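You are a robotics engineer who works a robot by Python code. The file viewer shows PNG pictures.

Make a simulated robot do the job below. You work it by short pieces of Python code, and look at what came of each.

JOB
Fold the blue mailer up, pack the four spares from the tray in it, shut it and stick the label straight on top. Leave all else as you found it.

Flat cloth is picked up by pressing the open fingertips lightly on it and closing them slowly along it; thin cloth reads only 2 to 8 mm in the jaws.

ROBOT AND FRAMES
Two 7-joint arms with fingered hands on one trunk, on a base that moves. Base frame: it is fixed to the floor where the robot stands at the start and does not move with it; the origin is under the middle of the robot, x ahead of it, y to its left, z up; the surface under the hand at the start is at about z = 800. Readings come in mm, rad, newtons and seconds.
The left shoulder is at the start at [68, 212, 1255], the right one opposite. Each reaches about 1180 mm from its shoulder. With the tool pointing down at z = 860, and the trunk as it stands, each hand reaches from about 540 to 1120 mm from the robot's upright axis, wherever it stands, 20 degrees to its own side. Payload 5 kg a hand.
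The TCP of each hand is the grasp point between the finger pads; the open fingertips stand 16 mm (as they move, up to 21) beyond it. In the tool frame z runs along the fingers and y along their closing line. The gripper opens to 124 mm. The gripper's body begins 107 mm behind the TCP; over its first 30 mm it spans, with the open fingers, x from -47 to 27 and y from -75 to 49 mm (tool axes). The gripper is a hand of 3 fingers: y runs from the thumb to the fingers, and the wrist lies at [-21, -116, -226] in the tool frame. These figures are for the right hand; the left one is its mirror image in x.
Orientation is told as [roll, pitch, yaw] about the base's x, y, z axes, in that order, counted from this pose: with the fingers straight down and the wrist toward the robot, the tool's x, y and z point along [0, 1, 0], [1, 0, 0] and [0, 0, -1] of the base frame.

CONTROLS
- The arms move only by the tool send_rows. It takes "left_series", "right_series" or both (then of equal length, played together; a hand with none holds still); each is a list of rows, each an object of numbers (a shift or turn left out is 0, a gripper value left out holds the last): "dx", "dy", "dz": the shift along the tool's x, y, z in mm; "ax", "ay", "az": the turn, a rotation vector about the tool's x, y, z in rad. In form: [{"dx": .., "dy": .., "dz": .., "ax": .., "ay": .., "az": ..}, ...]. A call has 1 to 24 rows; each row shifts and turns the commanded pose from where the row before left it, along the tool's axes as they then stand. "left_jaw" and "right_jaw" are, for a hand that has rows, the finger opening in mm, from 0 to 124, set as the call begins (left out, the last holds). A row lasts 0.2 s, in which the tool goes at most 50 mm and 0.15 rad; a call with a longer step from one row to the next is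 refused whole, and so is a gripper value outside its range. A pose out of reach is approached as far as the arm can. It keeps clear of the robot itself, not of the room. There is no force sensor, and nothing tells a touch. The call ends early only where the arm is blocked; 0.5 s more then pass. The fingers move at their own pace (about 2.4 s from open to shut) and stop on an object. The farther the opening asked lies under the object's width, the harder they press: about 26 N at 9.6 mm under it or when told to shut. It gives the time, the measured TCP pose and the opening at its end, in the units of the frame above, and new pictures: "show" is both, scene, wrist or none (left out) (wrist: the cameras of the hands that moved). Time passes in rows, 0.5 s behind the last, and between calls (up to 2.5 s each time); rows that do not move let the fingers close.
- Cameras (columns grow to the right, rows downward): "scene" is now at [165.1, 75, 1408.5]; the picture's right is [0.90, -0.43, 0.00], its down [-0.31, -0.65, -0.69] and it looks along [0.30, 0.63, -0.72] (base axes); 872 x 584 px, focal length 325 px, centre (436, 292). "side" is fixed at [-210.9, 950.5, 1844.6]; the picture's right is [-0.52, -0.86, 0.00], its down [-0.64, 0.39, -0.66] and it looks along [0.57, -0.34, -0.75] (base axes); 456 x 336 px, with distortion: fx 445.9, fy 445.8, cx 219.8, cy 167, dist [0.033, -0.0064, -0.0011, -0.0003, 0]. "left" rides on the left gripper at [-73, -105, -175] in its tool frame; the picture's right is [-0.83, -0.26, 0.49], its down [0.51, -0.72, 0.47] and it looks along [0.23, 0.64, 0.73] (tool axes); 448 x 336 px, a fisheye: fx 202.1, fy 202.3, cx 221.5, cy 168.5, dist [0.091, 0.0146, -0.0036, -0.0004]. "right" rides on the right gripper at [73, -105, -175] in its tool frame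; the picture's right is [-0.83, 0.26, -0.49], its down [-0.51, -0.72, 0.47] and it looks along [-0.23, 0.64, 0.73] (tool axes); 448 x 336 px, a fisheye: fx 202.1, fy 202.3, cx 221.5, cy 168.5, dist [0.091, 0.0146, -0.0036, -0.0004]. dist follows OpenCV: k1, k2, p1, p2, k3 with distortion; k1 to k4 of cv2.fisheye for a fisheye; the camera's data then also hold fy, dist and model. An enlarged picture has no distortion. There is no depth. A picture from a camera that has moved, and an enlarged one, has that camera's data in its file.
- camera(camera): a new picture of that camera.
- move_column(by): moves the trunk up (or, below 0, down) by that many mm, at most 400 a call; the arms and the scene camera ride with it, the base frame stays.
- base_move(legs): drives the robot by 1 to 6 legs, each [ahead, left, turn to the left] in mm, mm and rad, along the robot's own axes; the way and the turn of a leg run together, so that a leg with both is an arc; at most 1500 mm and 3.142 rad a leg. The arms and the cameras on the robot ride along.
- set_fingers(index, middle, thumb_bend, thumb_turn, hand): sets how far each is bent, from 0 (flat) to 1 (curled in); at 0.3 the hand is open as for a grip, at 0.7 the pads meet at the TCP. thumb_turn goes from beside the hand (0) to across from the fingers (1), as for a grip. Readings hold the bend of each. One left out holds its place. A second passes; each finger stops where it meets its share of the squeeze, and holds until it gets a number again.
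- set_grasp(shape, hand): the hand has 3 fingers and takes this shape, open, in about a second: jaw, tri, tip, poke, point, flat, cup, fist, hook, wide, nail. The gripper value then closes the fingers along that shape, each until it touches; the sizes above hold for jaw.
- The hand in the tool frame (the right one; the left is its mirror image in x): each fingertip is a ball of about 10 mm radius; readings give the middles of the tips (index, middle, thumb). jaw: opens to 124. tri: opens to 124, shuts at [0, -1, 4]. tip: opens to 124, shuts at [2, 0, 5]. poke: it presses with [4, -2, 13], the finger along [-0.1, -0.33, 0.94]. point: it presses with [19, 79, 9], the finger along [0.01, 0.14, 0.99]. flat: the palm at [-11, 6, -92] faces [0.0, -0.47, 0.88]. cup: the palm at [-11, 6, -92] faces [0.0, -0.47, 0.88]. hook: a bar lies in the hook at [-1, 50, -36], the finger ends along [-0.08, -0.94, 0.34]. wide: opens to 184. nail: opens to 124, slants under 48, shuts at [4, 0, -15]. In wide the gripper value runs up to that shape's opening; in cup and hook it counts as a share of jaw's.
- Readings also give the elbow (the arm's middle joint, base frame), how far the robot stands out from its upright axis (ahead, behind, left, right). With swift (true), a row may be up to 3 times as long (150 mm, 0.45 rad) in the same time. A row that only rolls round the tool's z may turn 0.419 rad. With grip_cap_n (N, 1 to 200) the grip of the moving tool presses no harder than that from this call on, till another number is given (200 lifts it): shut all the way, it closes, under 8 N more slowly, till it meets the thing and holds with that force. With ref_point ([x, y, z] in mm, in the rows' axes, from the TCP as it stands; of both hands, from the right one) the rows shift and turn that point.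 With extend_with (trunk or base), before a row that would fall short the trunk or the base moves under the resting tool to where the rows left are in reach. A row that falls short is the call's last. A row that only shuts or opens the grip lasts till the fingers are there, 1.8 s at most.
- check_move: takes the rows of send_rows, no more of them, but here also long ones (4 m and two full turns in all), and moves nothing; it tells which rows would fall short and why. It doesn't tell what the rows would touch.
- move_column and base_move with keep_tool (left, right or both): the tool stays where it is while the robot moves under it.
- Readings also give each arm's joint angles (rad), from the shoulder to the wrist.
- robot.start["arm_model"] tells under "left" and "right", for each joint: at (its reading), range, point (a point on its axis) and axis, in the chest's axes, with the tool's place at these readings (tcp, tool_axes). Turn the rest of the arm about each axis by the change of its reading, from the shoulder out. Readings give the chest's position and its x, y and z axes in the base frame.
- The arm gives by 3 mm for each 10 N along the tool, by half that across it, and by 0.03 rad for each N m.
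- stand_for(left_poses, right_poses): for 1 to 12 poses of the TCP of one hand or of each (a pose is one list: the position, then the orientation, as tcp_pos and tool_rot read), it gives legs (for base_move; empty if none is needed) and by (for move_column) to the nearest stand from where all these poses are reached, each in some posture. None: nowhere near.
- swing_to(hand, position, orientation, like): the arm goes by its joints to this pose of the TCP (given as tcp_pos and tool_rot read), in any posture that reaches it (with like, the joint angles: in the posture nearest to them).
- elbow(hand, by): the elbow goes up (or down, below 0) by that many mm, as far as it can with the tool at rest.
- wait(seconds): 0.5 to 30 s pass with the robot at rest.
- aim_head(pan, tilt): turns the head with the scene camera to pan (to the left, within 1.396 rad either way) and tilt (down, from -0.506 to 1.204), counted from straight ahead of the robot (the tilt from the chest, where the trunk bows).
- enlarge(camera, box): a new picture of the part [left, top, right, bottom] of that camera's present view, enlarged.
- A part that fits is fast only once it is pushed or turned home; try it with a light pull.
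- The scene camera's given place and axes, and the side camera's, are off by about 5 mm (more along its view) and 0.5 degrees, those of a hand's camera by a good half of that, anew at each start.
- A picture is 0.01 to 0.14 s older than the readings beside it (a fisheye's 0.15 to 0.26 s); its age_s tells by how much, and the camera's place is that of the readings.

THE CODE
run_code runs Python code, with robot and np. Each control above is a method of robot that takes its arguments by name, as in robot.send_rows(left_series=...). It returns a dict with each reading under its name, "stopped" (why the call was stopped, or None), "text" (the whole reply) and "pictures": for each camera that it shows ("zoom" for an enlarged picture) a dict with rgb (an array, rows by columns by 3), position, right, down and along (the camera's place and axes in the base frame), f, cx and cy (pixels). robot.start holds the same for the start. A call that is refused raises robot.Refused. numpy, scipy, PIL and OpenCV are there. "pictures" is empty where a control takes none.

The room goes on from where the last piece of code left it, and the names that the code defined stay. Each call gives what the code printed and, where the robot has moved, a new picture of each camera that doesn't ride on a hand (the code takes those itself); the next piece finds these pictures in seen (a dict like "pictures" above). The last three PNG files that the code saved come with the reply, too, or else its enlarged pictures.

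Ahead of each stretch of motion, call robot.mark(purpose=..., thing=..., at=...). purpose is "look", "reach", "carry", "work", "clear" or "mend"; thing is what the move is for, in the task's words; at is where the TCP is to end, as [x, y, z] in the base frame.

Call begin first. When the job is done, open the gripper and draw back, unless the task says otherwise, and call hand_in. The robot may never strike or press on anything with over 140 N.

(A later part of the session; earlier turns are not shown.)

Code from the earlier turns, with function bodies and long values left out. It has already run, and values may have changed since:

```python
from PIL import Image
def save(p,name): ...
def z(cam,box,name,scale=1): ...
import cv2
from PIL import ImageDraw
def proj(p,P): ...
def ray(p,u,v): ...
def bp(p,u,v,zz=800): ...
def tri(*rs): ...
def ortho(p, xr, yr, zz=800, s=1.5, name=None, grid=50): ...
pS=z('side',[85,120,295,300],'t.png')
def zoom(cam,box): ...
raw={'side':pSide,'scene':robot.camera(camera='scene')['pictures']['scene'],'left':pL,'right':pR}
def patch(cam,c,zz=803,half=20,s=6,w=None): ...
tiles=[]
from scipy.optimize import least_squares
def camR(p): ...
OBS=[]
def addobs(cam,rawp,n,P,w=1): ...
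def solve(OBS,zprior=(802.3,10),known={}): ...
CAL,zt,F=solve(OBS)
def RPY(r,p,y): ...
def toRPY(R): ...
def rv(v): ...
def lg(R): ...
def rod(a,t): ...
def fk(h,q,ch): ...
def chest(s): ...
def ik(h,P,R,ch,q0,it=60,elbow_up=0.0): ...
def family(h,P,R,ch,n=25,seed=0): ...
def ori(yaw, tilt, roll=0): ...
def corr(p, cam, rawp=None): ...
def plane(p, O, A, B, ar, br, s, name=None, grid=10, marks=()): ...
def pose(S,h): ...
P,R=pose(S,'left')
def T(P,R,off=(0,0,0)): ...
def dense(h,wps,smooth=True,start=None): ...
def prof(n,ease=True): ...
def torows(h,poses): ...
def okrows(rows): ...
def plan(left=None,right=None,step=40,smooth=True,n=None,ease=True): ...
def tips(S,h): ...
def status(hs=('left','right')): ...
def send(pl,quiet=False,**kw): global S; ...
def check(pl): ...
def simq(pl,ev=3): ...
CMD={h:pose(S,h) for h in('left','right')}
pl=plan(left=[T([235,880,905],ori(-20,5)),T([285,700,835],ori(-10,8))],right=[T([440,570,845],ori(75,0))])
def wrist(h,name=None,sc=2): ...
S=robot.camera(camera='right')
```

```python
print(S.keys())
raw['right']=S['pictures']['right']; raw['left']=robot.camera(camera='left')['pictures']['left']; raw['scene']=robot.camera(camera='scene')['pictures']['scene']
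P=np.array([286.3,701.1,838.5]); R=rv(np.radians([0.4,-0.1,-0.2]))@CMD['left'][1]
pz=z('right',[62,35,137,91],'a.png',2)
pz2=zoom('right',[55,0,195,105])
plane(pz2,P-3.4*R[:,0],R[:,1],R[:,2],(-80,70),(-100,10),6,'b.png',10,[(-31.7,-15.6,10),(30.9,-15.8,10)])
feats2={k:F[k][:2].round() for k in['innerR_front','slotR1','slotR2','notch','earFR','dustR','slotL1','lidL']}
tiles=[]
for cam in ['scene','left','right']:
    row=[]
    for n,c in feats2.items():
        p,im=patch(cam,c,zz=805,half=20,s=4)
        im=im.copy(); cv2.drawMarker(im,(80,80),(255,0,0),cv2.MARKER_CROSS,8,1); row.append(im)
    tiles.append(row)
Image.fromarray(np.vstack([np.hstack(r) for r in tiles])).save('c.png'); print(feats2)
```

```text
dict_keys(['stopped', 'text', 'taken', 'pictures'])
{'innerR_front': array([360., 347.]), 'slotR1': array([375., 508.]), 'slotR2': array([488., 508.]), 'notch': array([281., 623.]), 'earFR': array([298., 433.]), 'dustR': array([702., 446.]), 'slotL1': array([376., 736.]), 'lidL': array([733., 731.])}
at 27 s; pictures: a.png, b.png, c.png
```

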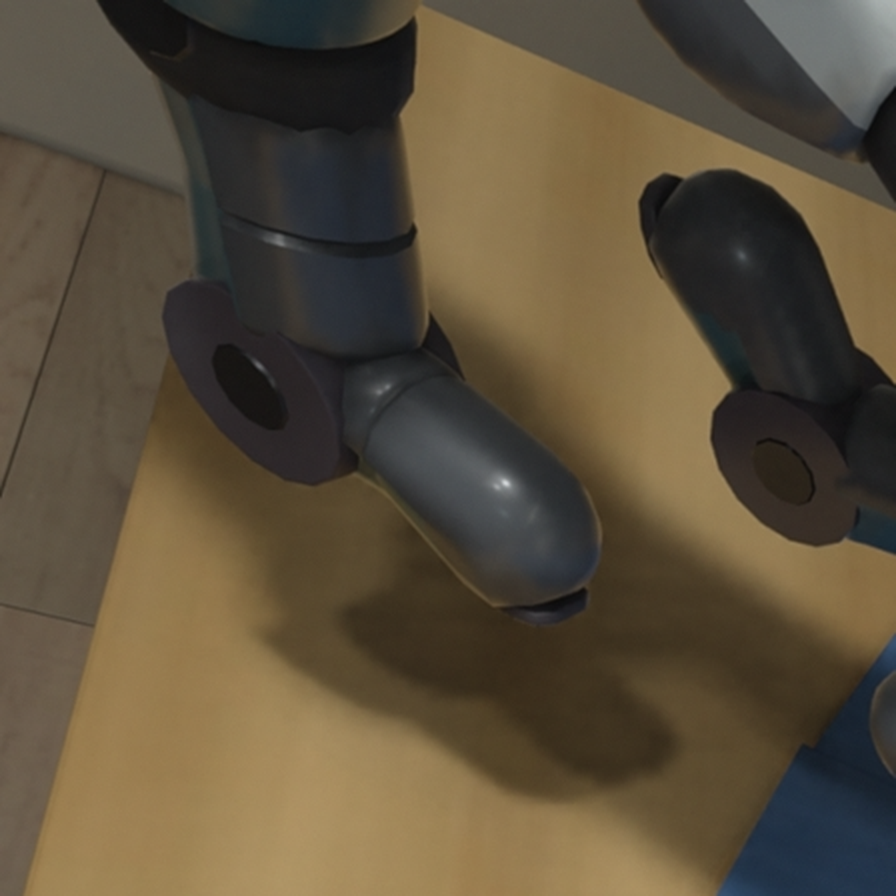

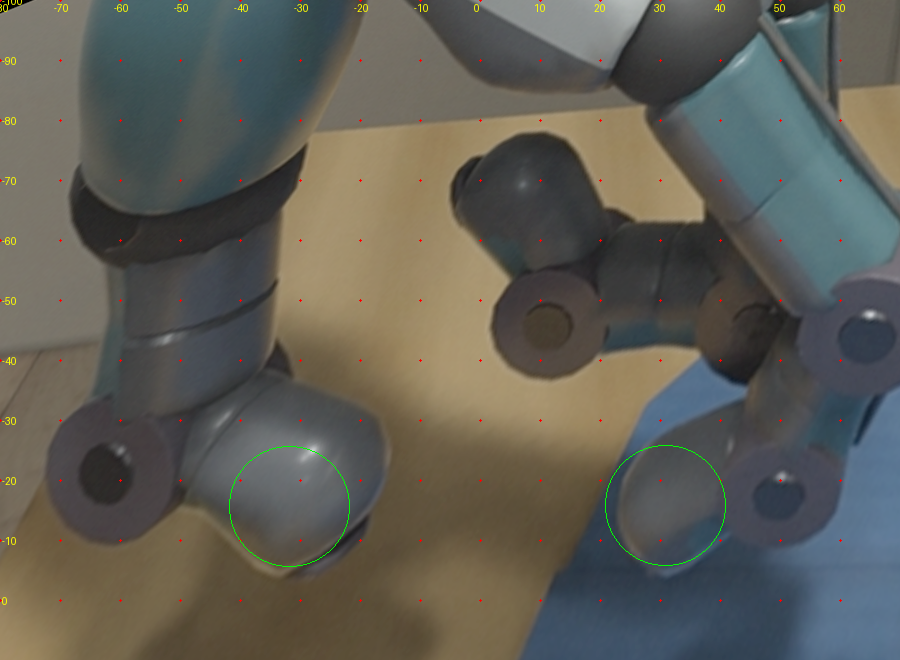

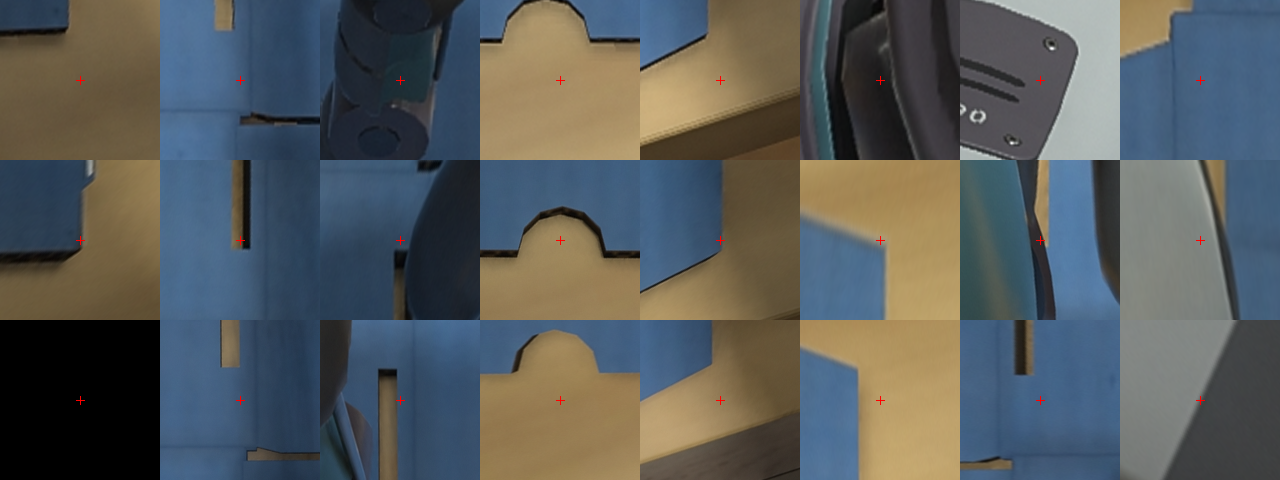

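```python
pk={'scene':{'innerR_front':(67,29),'slotR1':(64,30),'notch':(65,38),'earFR':(67,34),'lidL':(51,13)},
'left':{'innerR_front':(80,91),'slotR1':(81,89),'slotR2':(82,92),'notch':(82,92),'earFR':(81,90),'dustR':(86,87)},
'right':{'slotR1':(70,47),'slotR2':(68,48),'notch':(75,53),'earFR':(72,44),'dustR':(58,50),'slotL1':(65,54)}}
for cam,dd in pk.items():
    for n,(u,v) in dd.items():
        c=feats2[n]; addobs(cam,raw[cam],n,[c[0]+(80-v)/4,c[1]+(80-u)/4,805],0.6)
CAL,zt,F=solve(OBS)
for n in F: print(n,F[n].round(1))
```

```text
cost 21.59578856846058 z 802.965825538947 +- 1.3137650424247431 xy sd 0.8762293698470538 0.9176315072874626
side [ 1.7 -0.9 -2.4] [ 0.17  0.08 -0.15]
scene [ 4.1  0.5 -2.7] [-0.52 -0.03 -0.02]
left [-0.4 -0.4  4.8] [-0.16  0.01 -0.47]
right [-4.   0.1 -2.6] [-0.15 -0.07  0.09]
dustL [707.  799.7 803. ]
dustR [707.6 447.8 803. ]
earFL [300.6 813.7 803. ]
earFR [301.1 432.6 803. ]
innerR_back [506.9 346.9 803. ]
innerR_front [364.1 346.6 803. ]
lidL [737.1 734.3 803. ]
lidR [737.9 513.5 803. ]
notch [282.8 623.3 803. ]
slotL1 [378.1 738.1 803. ]
slotR1 [378.6 508.6 803. ]
slotR2 [491.8 508.9 803. ]
at 27 s; pictures: none, as the robot has not moved
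```

```python
robot.mark(purpose='reach',thing='front wall of the mailer',at=[297,700,798])
TH=np.array([-3.4,-31.7,-15.6])
BIAS={'left':np.array([1.3,1.1,3.5]),'right':np.array([.8,.6,1.2])}
for h in BIAS: CMD[h]=(CMD[h][0]+BIAS[h],CMD[h][1])
pl=plan(left=[T([262,703,822],ori(0,3),TH),T([263,703,811],ori(0,3),TH)],right=[T([442,572,815],ori(75,1.4))],n=7)
send(pl)
pz=z('right',[50,30,170,150],'a.png',2)
```

```text
left P [294.6 704.8 795.9] err [-0.9 -1.6 -1.2] [ 0.  -0.4  0.2] gap 42.8 bend [0.67, 0.93, 0.49, 1.0] elb [-209.5, 931.3, 895.6] 
   tips [[324.5, 701.4, 813.5], [287.0, 718.4, 852.2], [261.5, 701.8, 810.8]] tool [[-3.5, 30.9, -15.8], [13.6, -4.2, -56.7], [-2.9, -32.2, -16.9]] 
   q [0.072, 0.234, -0.408, 2.122, -0.155, -1.297, 0.497]
right P [443.6 572.7 820.2] err [1.6 0.7 5.2] [-0.7 -0.1  0.1] gap 71.7 bend [0.47, 0.47, 0.46, 1.0] elb [69.7, 200.4, 1020.7] 
   tips [[446.8, 616.9, 815.7], [471.4, 612.2, 815.5], [430.9, 526.7, 815.5]] tool [[8.3, 43.5, 5.1], [-16.7, 45.2, 5.4], [0.5, -47.8, 4.0]] 
   q [0.78, 0.497, -0.789, 1.552, 1.166, -1.155, -0.721]
at 29 s; pictures: scene, side, a.png
```

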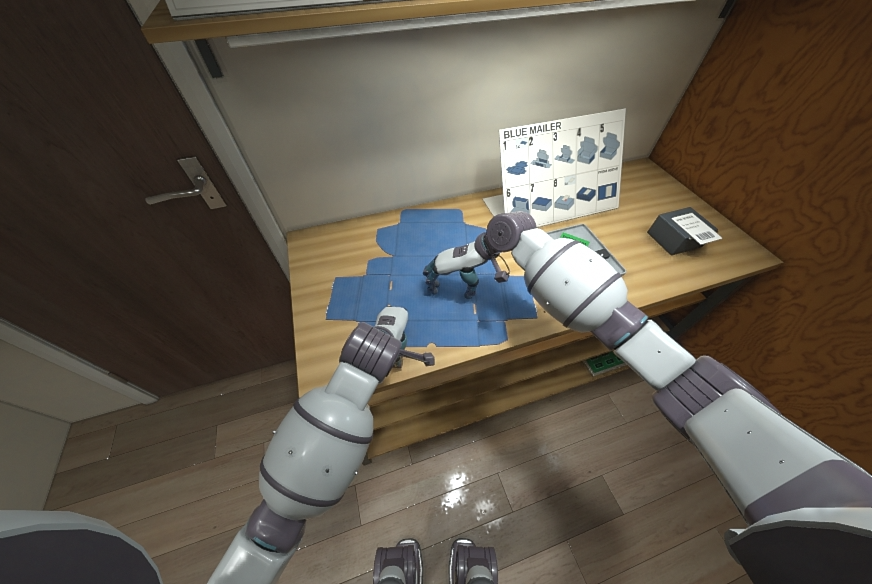

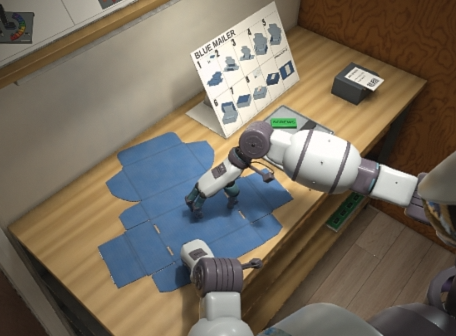

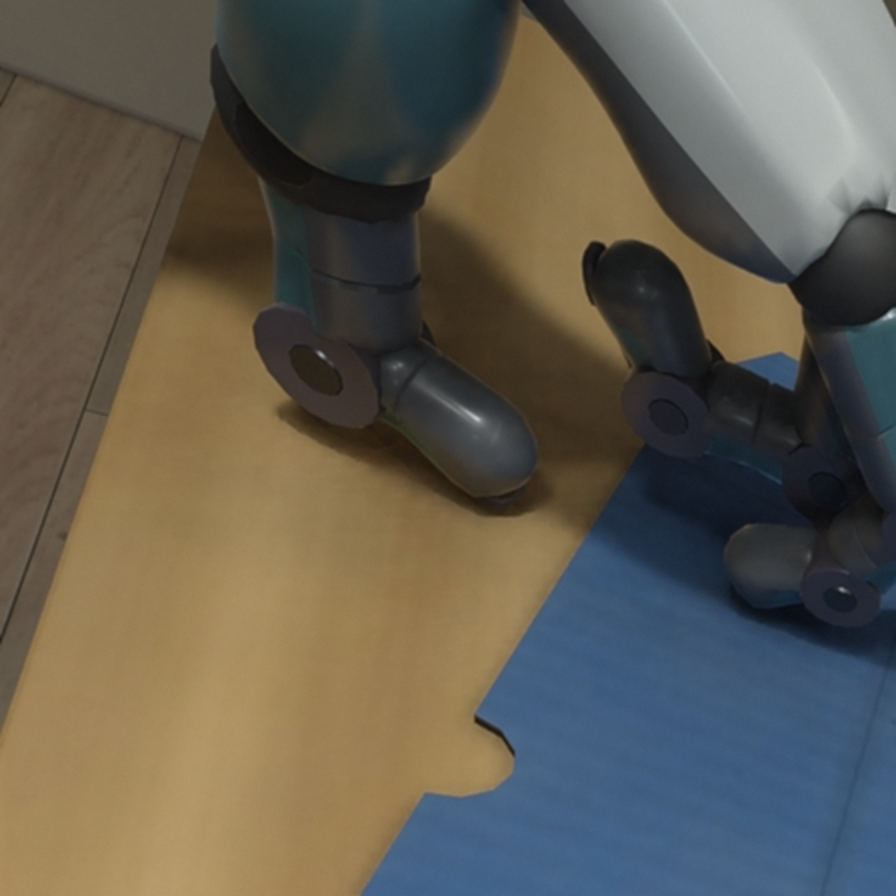

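```python
robot.mark(purpose='work',thing='front wall of the mailer',at=[314,704,798])
pl=plan(left=[T([282,703,811.3],ori(0,5),TH)],n=5)
send(pl)
pz=z('right',[75,55,165,145],'a.png',2)
pz=z('left',[170,170,300,300],'b.png',2)
```

```text
left P [313.8 703.7 797.8] err [-1.1 -2.7 -0.7] [-0.2 -0.1  0.1] gap 42.5 bend [0.65, 0.93, 0.48, 1.0] elb [-199.5, 926.3, 895.0] 
   tips [[344.5, 700.9, 814.6], [304.6, 717.5, 853.9], [280.2, 700.9, 810.5]] tool [[-2.9, 32.1, -14.0], [13.6, -4.2, -56.7], [-2.8, -32.3, -15.6]] 
   q [0.094, 0.229, -0.405, 2.096, -0.159, -1.265, 0.497]
at 31 s; pictures: scene, side, a.png, b.png
```

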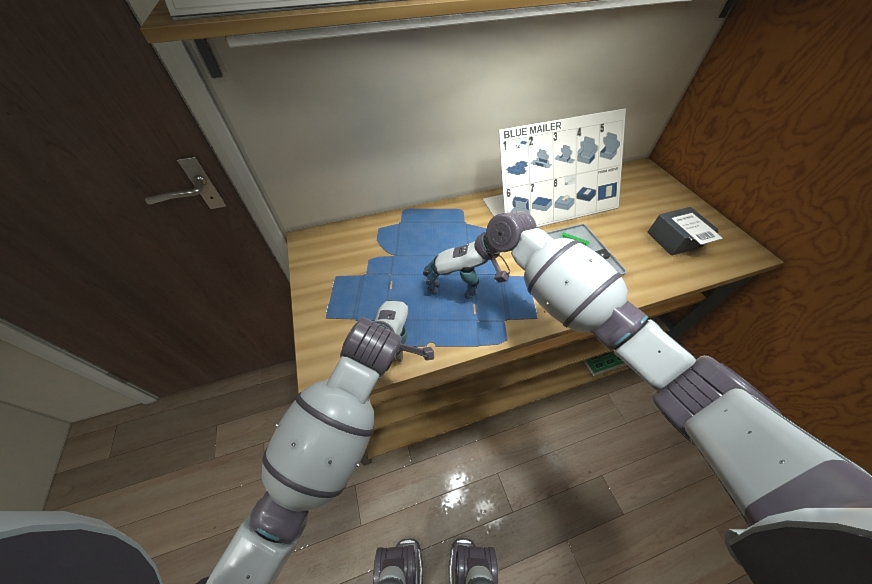

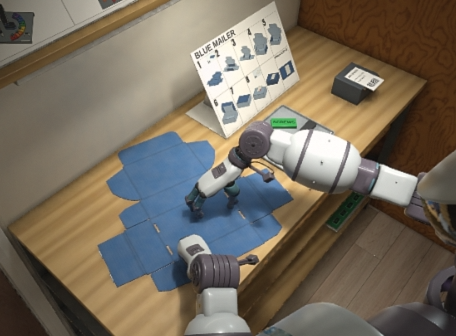

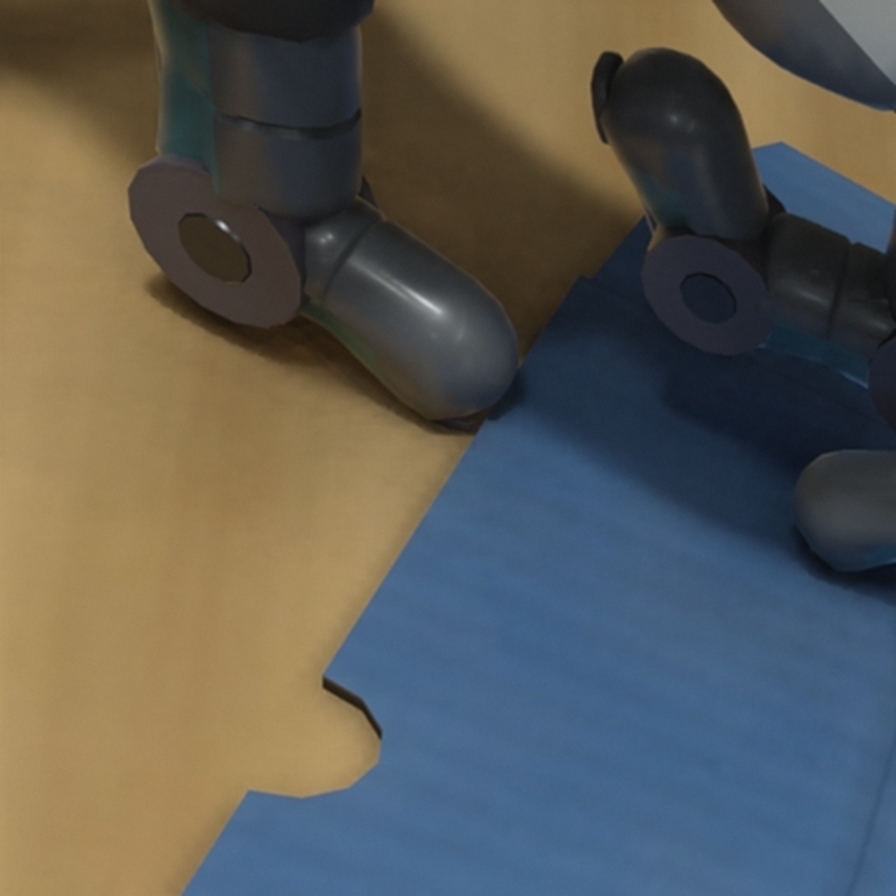

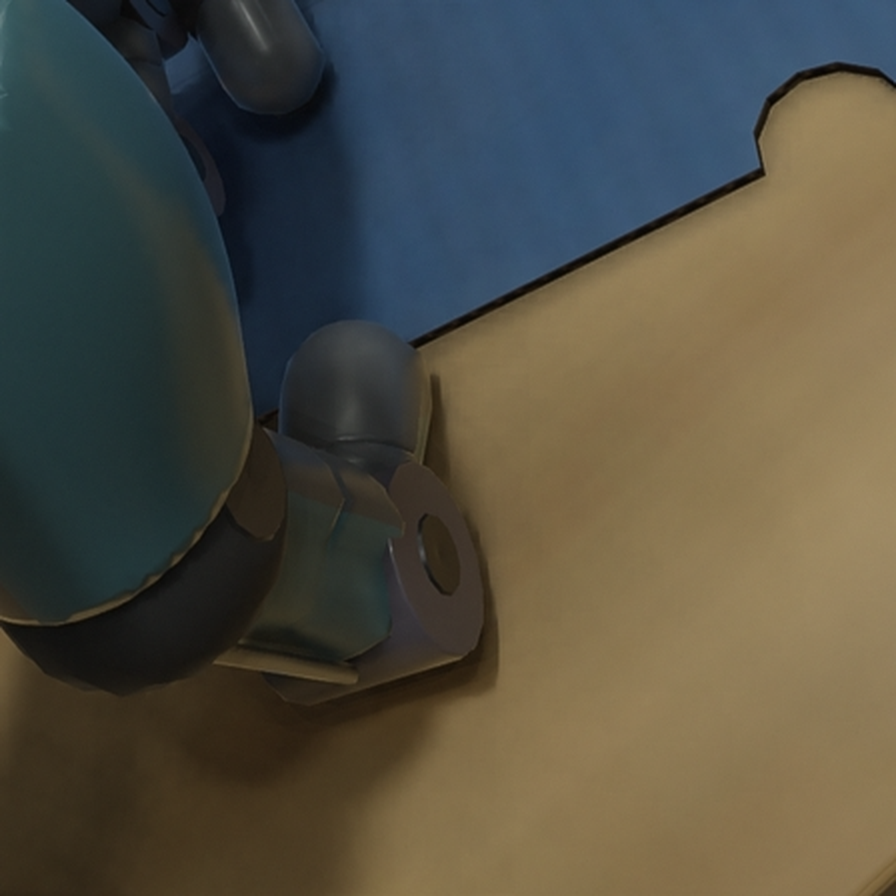

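```python
p=corr(pS,'side',raw['side'])
ortho(p,(270,820),(330,920),803,1.8,'a.png',50)
# blank outline from the first side picture, in the box frame
pb=corr(zoom('side',[85,120,295,300]),'side',raw['side'])
ortho(pb,(270,820),(330,920),803,1.8,'b.png',50);
```

```text
at 31 s; pictures: a.png, b.png
```

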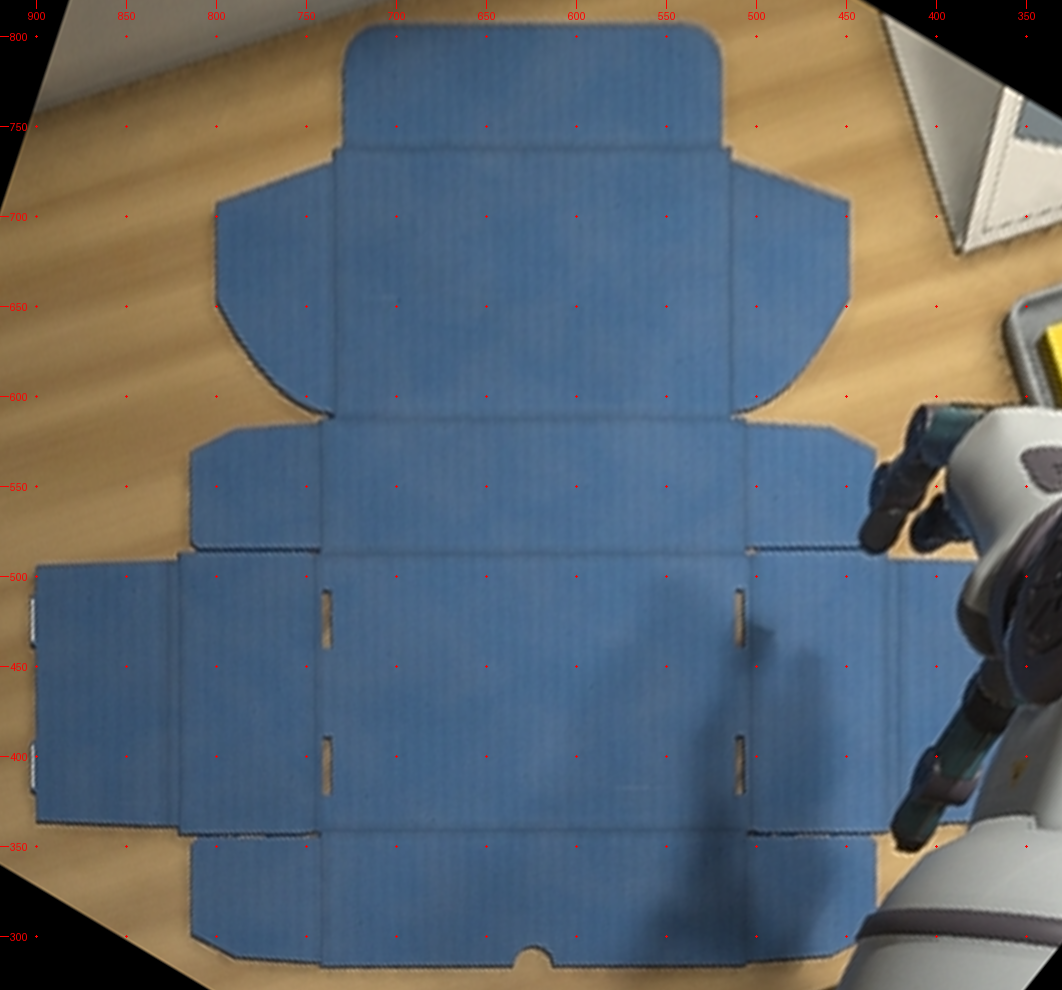

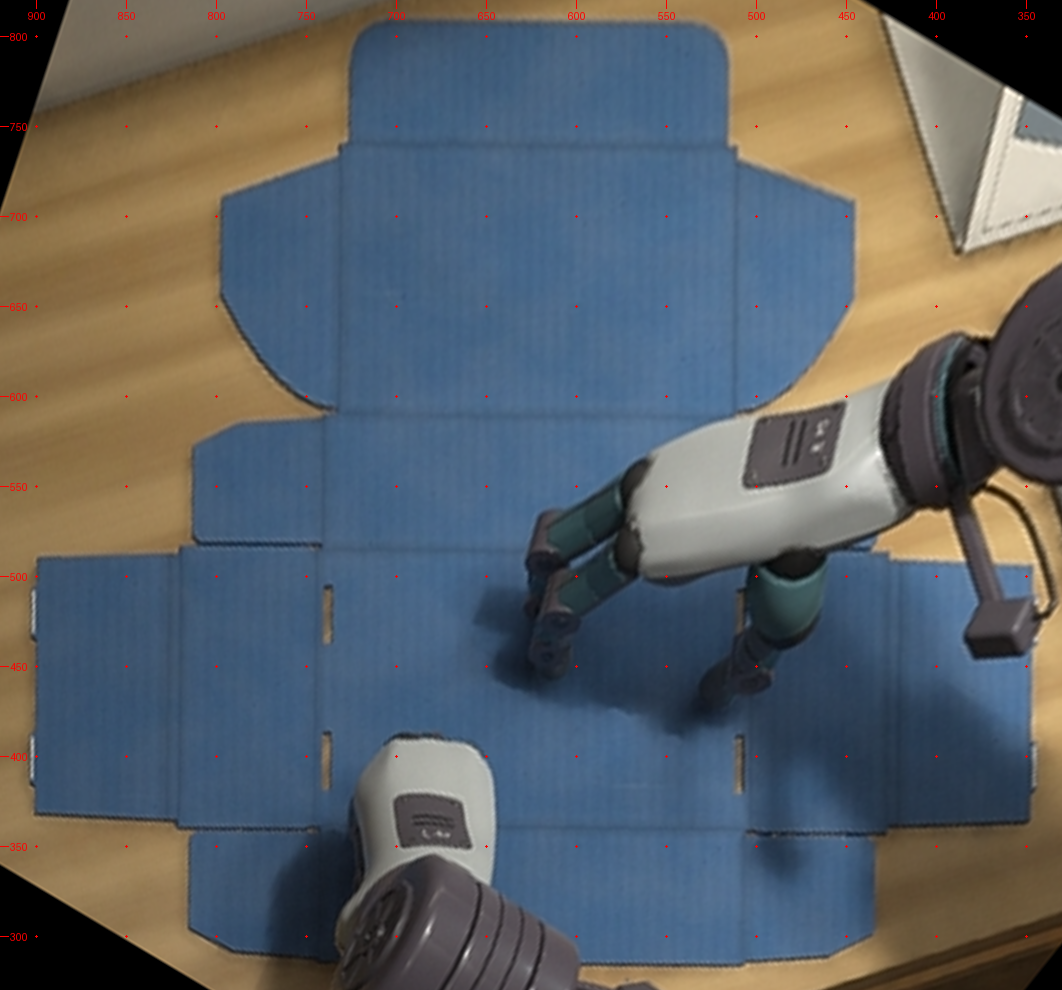

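```python
BOX=dict(x=437.8,y=622.6,yaw=-0.62,z=802.0,F=0,B=0,eFL=0,eFR=0,eBL=0,eBR=0,SL=0,SR=0,tL=0,tR=0,iL=0,iR=0,lid=0,tuck=0,dL=0,dR=0)
def H(R=np.eye(3),t=(0,0,0)):
    M=np.eye(4); M[:3,:3]=R; M[:3,3]=t; return M
def hinge(par,pt,out,ang):
    # child frame: u (x) outward from the crease, z the inner face's normal; folding turns u toward z
    u=np.array(out,float); zz=np.array([0,0,1.]); v=np.cross(zz,u)
    return par@H(np.stack([u,v,zz],1),pt)@H(rv([0,-np.radians(ang),0]))
def frames(b):
    f={}; f['floor']=H(rv([0,0,np.radians(b['yaw'])]),[b['x'],b['y'],b['z']])
    f['F']=hinge(f['floor'],[-77,0,0],[-1,0,0],b['F']); f['B']=hinge(f['floor'],[77,0,0],[1,0,0],b['B'])
    f['eFL']=hinge(f['F'],[0,-118.3,0],[0,-1,0],b['eFL']); f['eFR']=hinge(f['F'],[0,118.3,0],[0,1,0],b['eFR'])
    f['eBL']=hinge(f['B'],[0,118.3,0],[0,1,0],b['eBL']); f['eBR']=hinge(f['B'],[0,-118.3,0],[0,-1,0],b['eBR'])
    for s,k in((1,'L'),(-1,'R')):
        f['S'+k]=hinge(f['floor'],[0,120*s,0],[0,s,0],b['S'+k]); f['t'+k]=hinge(f['S'+k],[76.7,0,0],[1,0,0],b['t'+k]); f['i'+k]=hinge(f['t'+k],[6,0,0],[1,0,0],b['i'+k])
    f['lid']=hinge(f['B'],[74.5,0,0],[1,0,0],b['lid']); f['tuck']=hinge(f['lid'],[150,0,0],[1,0,0],b['tuck'])
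    f['dL']=hinge(f['lid'],[0,110,0],[0,1,0],b['dL']); f['dR']=hinge(f['lid'],[0,-110,0],[0,-1,0],b['dR'])
    return f
ear=np.array([[0,3],[69,3],[72.3,6],[72.3,59],[47,71],[0,73]]); dust=np.array([[0,2],[15,6],[30,17],[48,38],[66,65],[66,120],[0,142]])
rect=lambda l,w,w2=None:np.array([[0,-w],[l,-(w2 or w)],[l,(w2 or w)],[0,w]])
SH={'floor':np.array([[-77,-120],[77,-120],[77,120],[-77,120]]),'F':np.array([[0,-118.3],[76,-118.3],[76,-11],[68,-8],[65,0],[68,8],[76,11],[76,118.3],[0,118.3]]),'B':rect(74.5,118.3),
'eFL':ear,'eFR':ear*[1,-1],'eBL':ear*[1,-1],'eBR':ear,'lid':rect(150,110),'tuck':np.array([[0,-106],[50,-106],[63,-101],[69,-88],[69,88],[63,101],[50,106],[0,106]]),'dL':dust*[1,-1],'dR':dust}
for k in'LR':
    SH['S'+k]=rect(76.7,77.5); SH['t'+k]=rect(6,73); SH['i'+k]=np.array([[0,-73],[73.5,-71],[73.5,-56],[76.5,-54],[76.5,-28],[73.5,-26],[73.5,26],[76.5,28],[76.5,54],[73.5,56],[73.5,71],[0,73]])
def pt(k,u,v,w=0,b=None): return (frames(b or BOX)[k]@[u,v,w,1])[:3]
def outline(b=None):
    f=frames(b or BOX); return {k:(np.c_[SH[k],np.zeros(len(SH[k])),np.ones(len(SH[k]))]@f[k].T)[:,:3] for k in SH}
def rawpic(cam): 
    raw[cam]=robot.camera(camera=cam)['pictures'][cam]; return raw[cam]
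def view(cam,pts,name=None,over=True,margin=8,b=None,sc=None,gamma=0.8,extra=()):
    rp=rawpic(cam); uv=proj(corr(rp,cam),np.array(pts,float)); Hh,Ww=rp['rgb'].shape[:2]
    lo=np.maximum(uv.min(0)-margin,0); hi=np.minimum(uv.max(0)+margin,[Ww,Hh])
    p=corr(zoom(cam,[*lo,*hi]),cam,rp); p['cam']=cam
    draw(p,name,over,b,sc,gamma,extra); return p
def draw(p,name,over=True,b=None,sc=None,gamma=0.8,extra=()):
    im=(255*(np.asarray(p['rgb'])/255.)**gamma).astype(np.uint8); sc=sc or (1 if im.shape[1]>600 else 2); p['sc']=sc
    I=Image.fromarray(im).resize((int(im.shape[1]*sc),int(im.shape[0]*sc)),Image.LANCZOS); D=ImageDraw.Draw(I)
    if over:
        for k,o in outline(b).items():
            o=np.vstack([o,o[:1]])
            for a,c in zip(o[:-1],o[1:]):
                if min((a-p['position'])@p['along'],(c-p['position'])@p['along'])>10:
                    D.line([tuple(x) for x in (proj(p,np.linspace(a,c,6))+0.5)*sc-0.5],fill=(255,255,0),width=1)
    for X in extra:
        u,v=(proj(p,np.array(X,float))+0.5)*sc-0.5; D.ellipse([u-3,v-3,u+3,v+3],outline=(255,0,0))
    if name: I.save(name)
def allpts(keys=None): return np.vstack([o for k,o in outline().items() if keys is None or k in keys])
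draw(pb,'c.png')
pl=plan(left=[T([283.5,703,815],ori(0,5),TH),T([285,703,823],ori(0,5),TH)],n=4)
send(pl)
pz=z('right',[70,45,170,145],'a.png',2)
pz=z('left',[170,170,300,300],'b.png',2)
```

```text
left P [316.8 705.1 808.3] err [-1.1 -1.3 -1.9] [-0.2 -0.   0.2] gap 41.8 bend [0.67, 0.93, 0.49, 1.0] elb [-191.8, 926.8, 895.1] 
   tips [[346.7, 702.2, 825.9], [307.6, 718.8, 864.4], [283.3, 702.2, 821.0]] tool [[-3.1, 31.3, -14.9], [13.6, -4.2, -56.7], [-2.8, -32.3, -15.6]] 
   q [0.108, 0.225, -0.401, 2.107, -0.15, -1.29, 0.489]
at 32 s; pictures: scene, side, c.png, a.png, b.png
```

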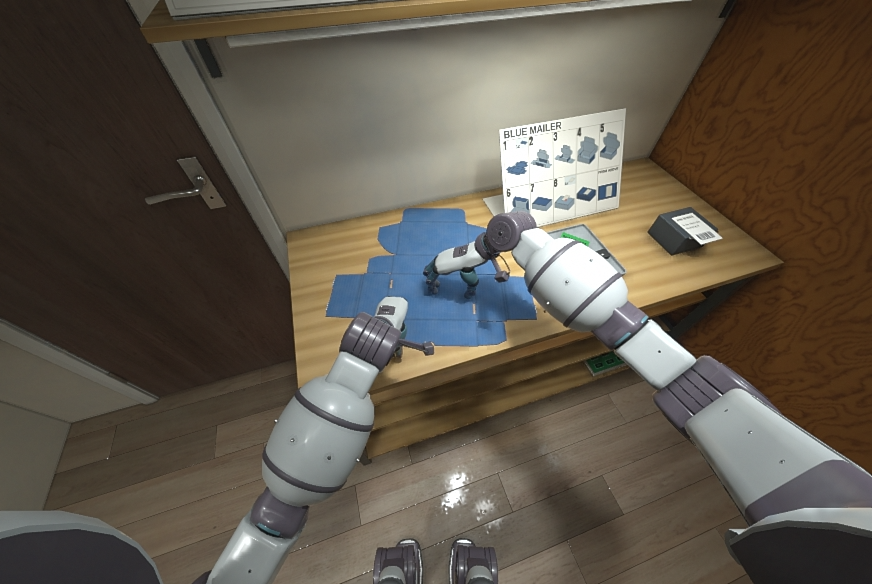

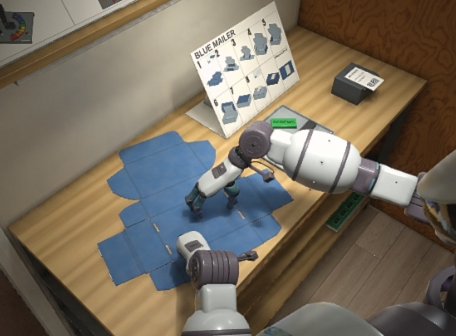

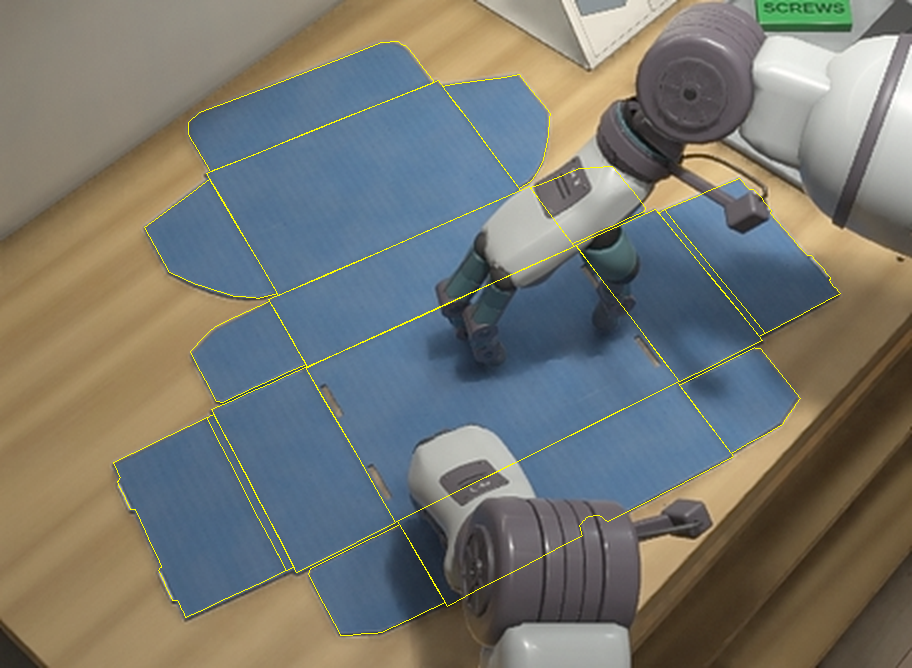

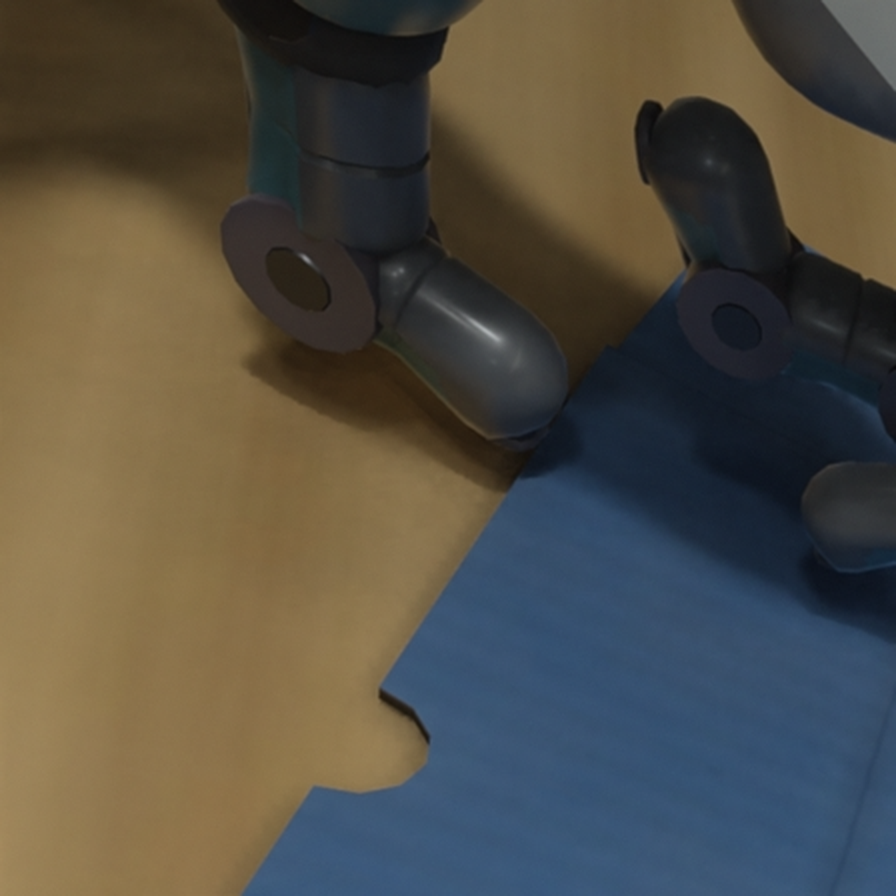

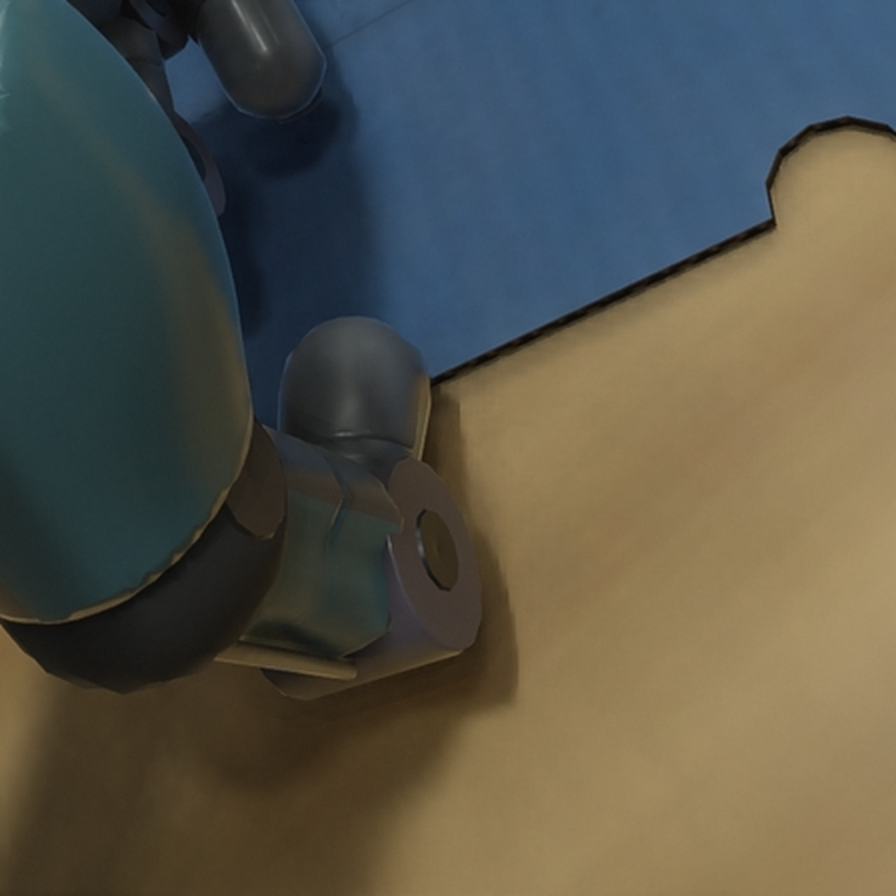

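```python
from scipy import ndimage as ndi
def bluemask(rgb):
    a=np.asarray(rgb).astype(float); return (a[...,2]>a[...,0]*1.25)&(a[...,2]>a[...,1]*1.1)
def woodmask(rgb):
    a=np.asarray(rgb).astype(float); return (a[...,0]>a[...,2]*1.3)&(a[...,0]>45)
def fitedges(ps,params,keys=None,it=4,rng=(14,8,4,3)):
    # silhouette edges of blue against the wooden table
    for k in range(it):
        obs=[]; f=frames(BOX)
        for p in ps:
            a=np.asarray(p['rgb']).astype(float); bl=bluemask(a); wd=woodmask(a); Hh,Ww=bl.shape
            for n,sh in SH.items():
                if keys and n not in keys: continue
                c=sh.mean(0)
                for A,B in zip(sh,np.roll(sh,-1,0)):
                    L=np.linalg.norm(B-A)
                    if L<15: continue
                    for s in np.arange(5,L-4,8)/L:
                        q=A+(B-A)*s; X=(f[n]@[*q,1,1])[:3]; X2=(f[n]@[*(q+(B-A)/L),1,1])[:3]; Xc=(f[n]@[*(q+(c-q)*0.05),1,1])[:3]
                        u,u2,uc=proj(p,np.array([X,X2,Xc])); t=u2-u; mm=np.linalg.norm(t); t/=mm; nr=np.array([-t[1],t[0]])
                        if nr@(uc-u)>0: nr=-nr
                        Rg=int(rng[k]*max(mm,0.7))+3; ss=np.arange(-Rg,Rg+1); xy=np.round(u+ss[:,None]*nr).astype(int)
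                        if xy.min()<0 or xy[:,0].max()>=Ww or xy[:,1].max()>=Hh: continue
                        b_=bl[xy[:,1],xy[:,0]]; w_=wd[xy[:,1],xy[:,0]]
                        if not(b_[:2].all() and w_[-2:].all()): continue
                        lum=a[xy[:,1],xy[:,0],2]; good=b_&(lum>0.7*lum[:2].mean())
                        i=np.argmin(good)
                        if not w_[i:i+int(4*mm)+3].any(): continue
                        obs.append((p,n,q,u+(ss[i]-0.5)*nr,nr,mm))
        def res(x):
            b=dict(BOX); b.update(zip(params,x)); f=frames(b)
            return np.array([(proj(p,(f[n]@[*q,1,1])[:3])-u)@nr/max(mm,0.5) for p,n,q,u,nr,mm in obs])
        s=least_squares(res,[BOX[k_] for k_ in params],loss='soft_l1',f_scale=0.7); BOX.update(zip(params,[round(float(v),2) for v in s.x]))
    print('n',len(obs),'rms %.2f'%np.sqrt(np.mean(s.fun**2)),{k:BOX[k] for k in params})
p1=view('side',allpts()); p2=view('scene',allpts()); p3=corr(rawpic('right'),'right'); p4=corr(rawpic('left'),'left')
fitedges([p1,p2],['x','y','yaw','F'])
draw(p2,'a.png'); draw(p3,'b.png'); draw(p4,'c.png')
```

```text
n 345 rms 1.18 {'x': 438.6, 'y': 623.79, 'yaw': -1.23, 'F': 2.51}
at 32 s; pictures: a.png, b.png, c.png
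```

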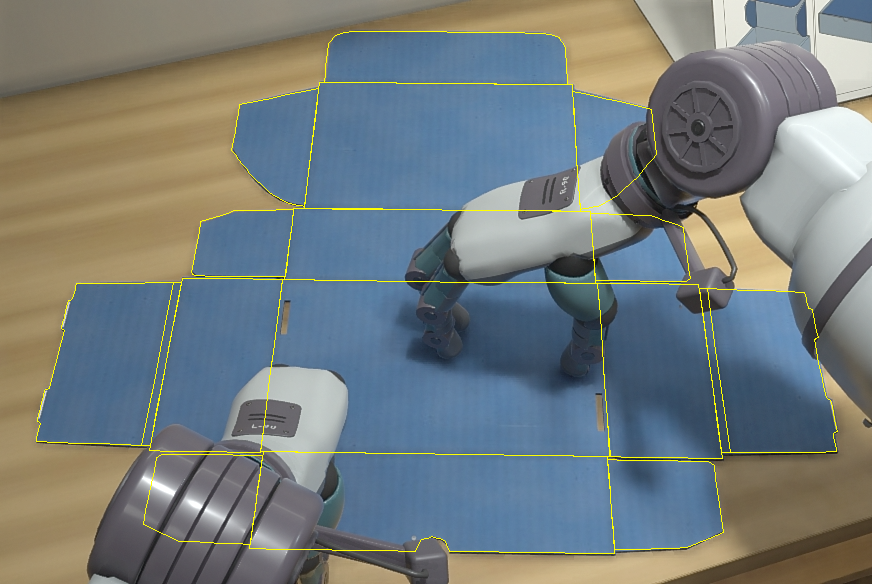

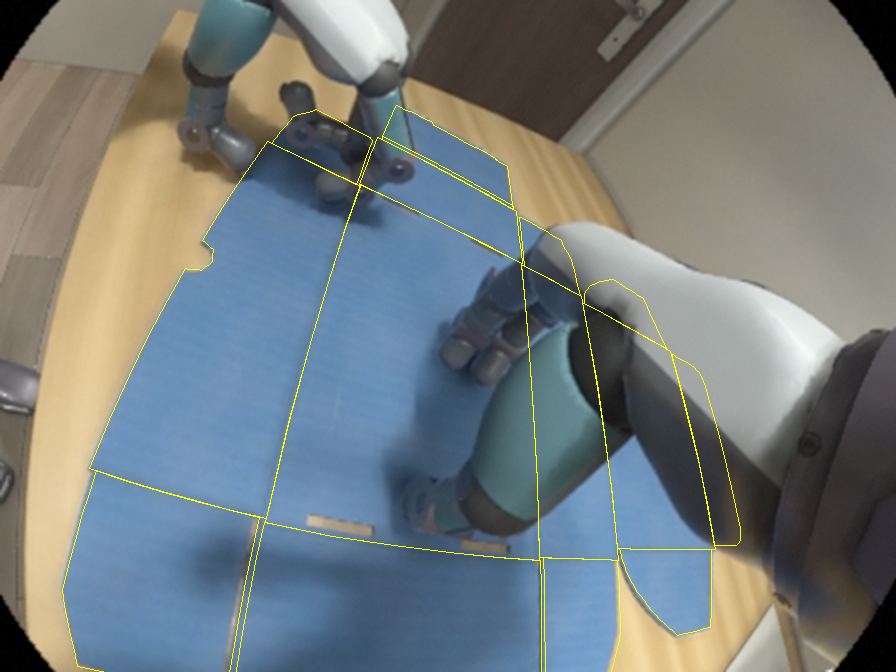

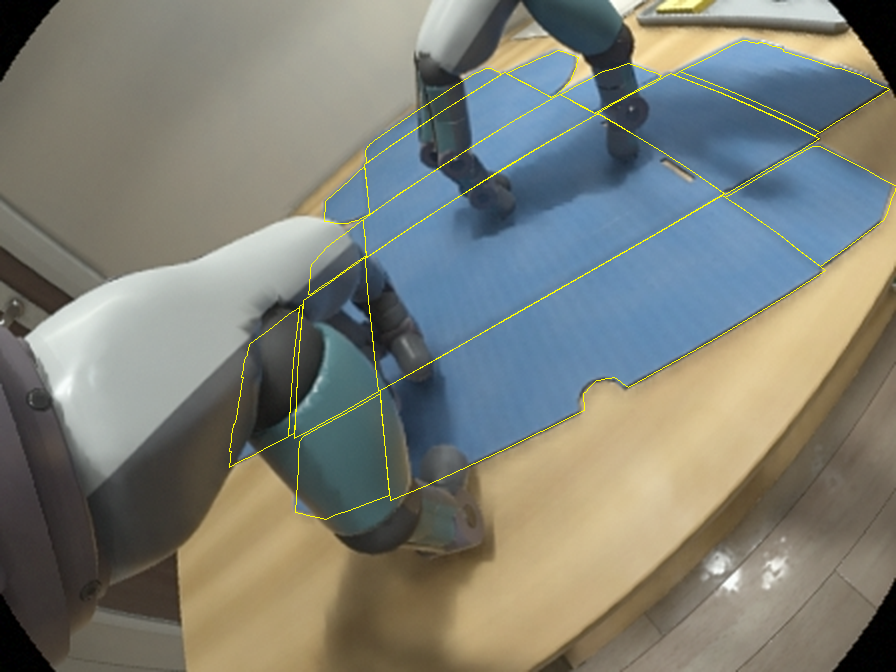

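```python
p3=view('right',allpts(['F','eFL','eFR','SR']),margin=3); p4=view('left',allpts(['F','eFR','SR','iR']),margin=3)
p5=view('right',[pt('F',76,-100),pt('F',76,20),pt('F',0,-100),pt('F',0,20)],'a.png',over=False)
for ps in([p3,p5],[p4],[p1],[p2],[p1,p2,p3,p4,p5]):
    fitedges(ps,['x','y','yaw','F'],rng=(5,4,3,3))
draw(p3,'b.png',over=False); draw(p4,'c.png',over=False)
```

```text
n 125 rms 1.04 {'x': 434.84, 'y': 623.56, 'yaw': -1.2, 'F': -6.2}
n 118 rms 0.97 {'x': 440.4, 'y': 623.62, 'yaw': -1.13, 'F': 0.89}
n 184 rms 1.28 {'x': 438.33, 'y': 623.96, 'yaw': -1.2, 'F': 3.47}
n 161 rms 0.98 {'x': 438.35, 'y': 623.53, 'yaw': -1.26, 'F': 2.42}
n 587 rms 1.24 {'x': 438.58, 'y': 623.97, 'yaw': -1.24, 'F': 2.6}
at 32 s; pictures: a.png, b.png, c.png
```

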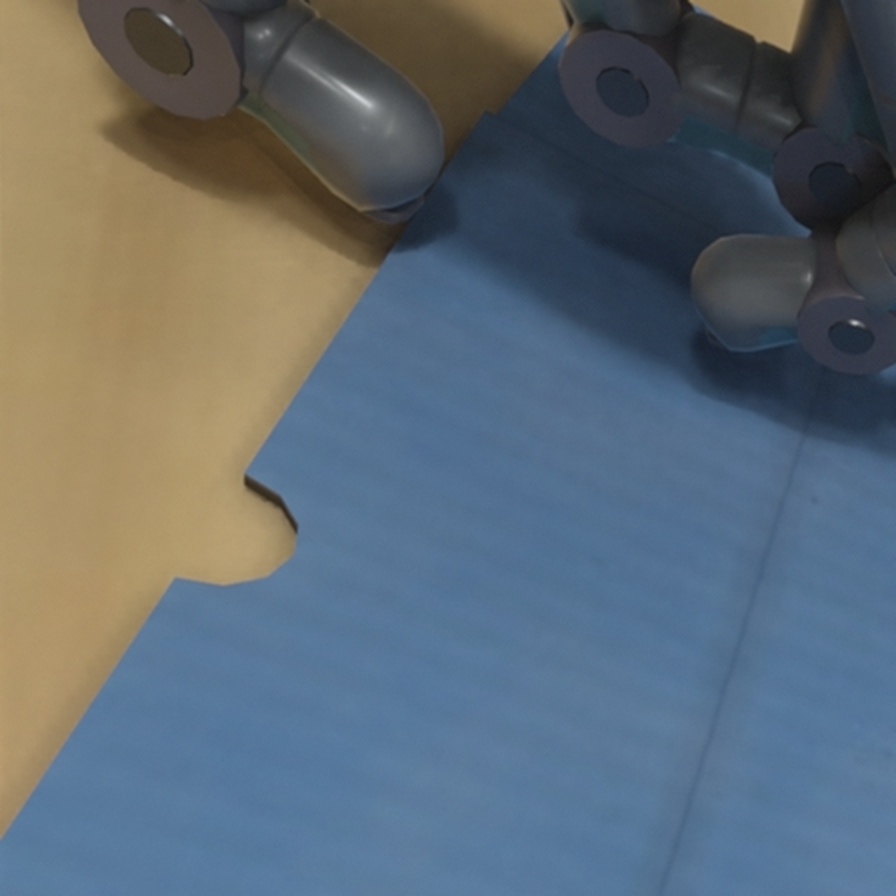

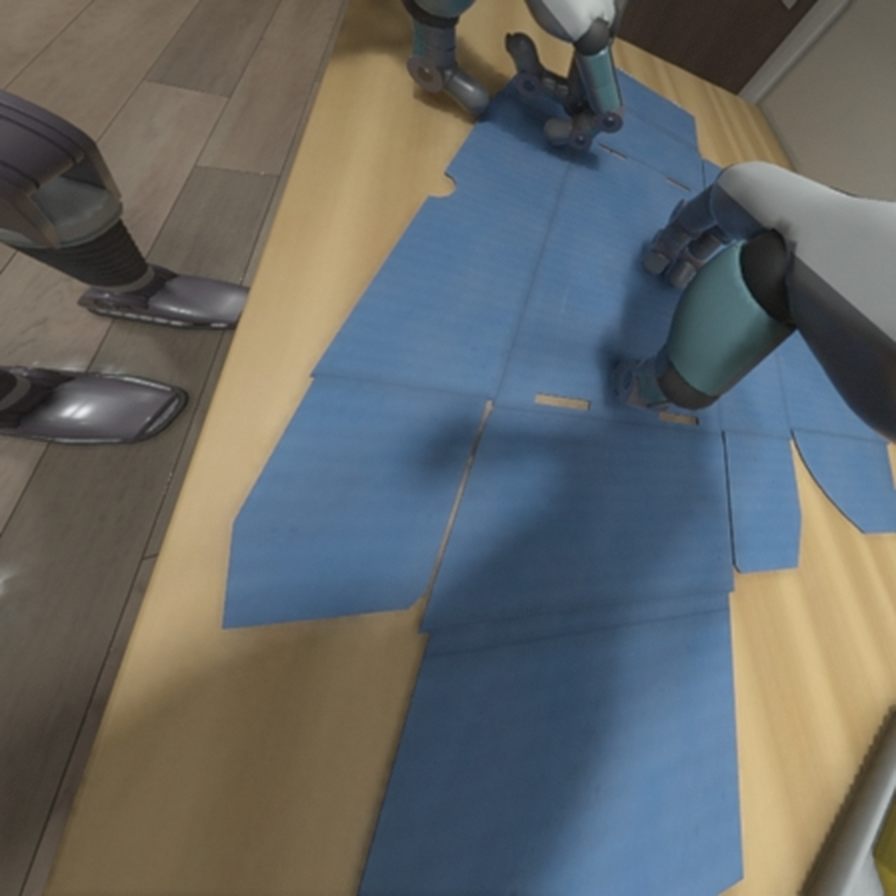

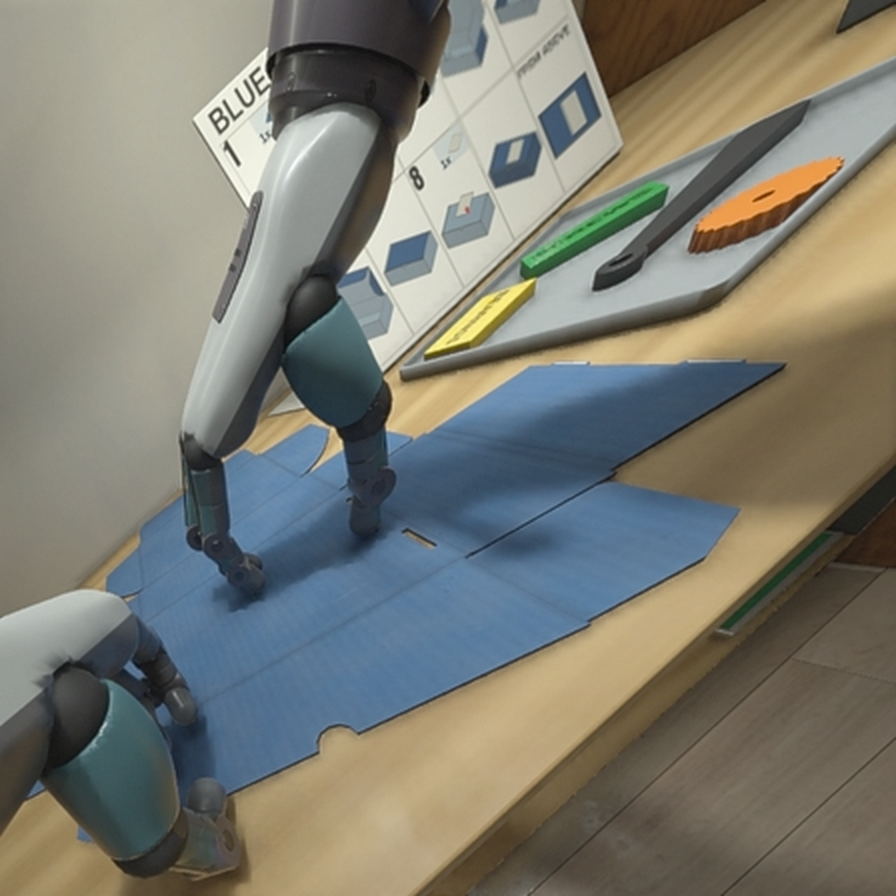

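```python
BOX['F']=0
fitedges([p1,p2],['x','y','yaw'],rng=(5,4,3,3))
ps=corr(rawpic('scene'),'scene')
pz=corr(zoom('scene',[270,200,620,440]),'scene',raw['scene'])
ortho(pz,(80,760),(300,1130),800.5,1.15,'a.png',50)
pz2=corr(zoom('side',[0,200,200,336]),'side',raw['side'])
ortho(pz2,(80,760),(300,1130),800.5,1.15,'b.png',50)
z('scene',[270,380,420,480],'c.png');
```

```text
n 345 rms 1.30 {'x': 438.82, 'y': 623.62, 'yaw': -1.19}
at 32 s; pictures: a.png, b.png, c.png
```

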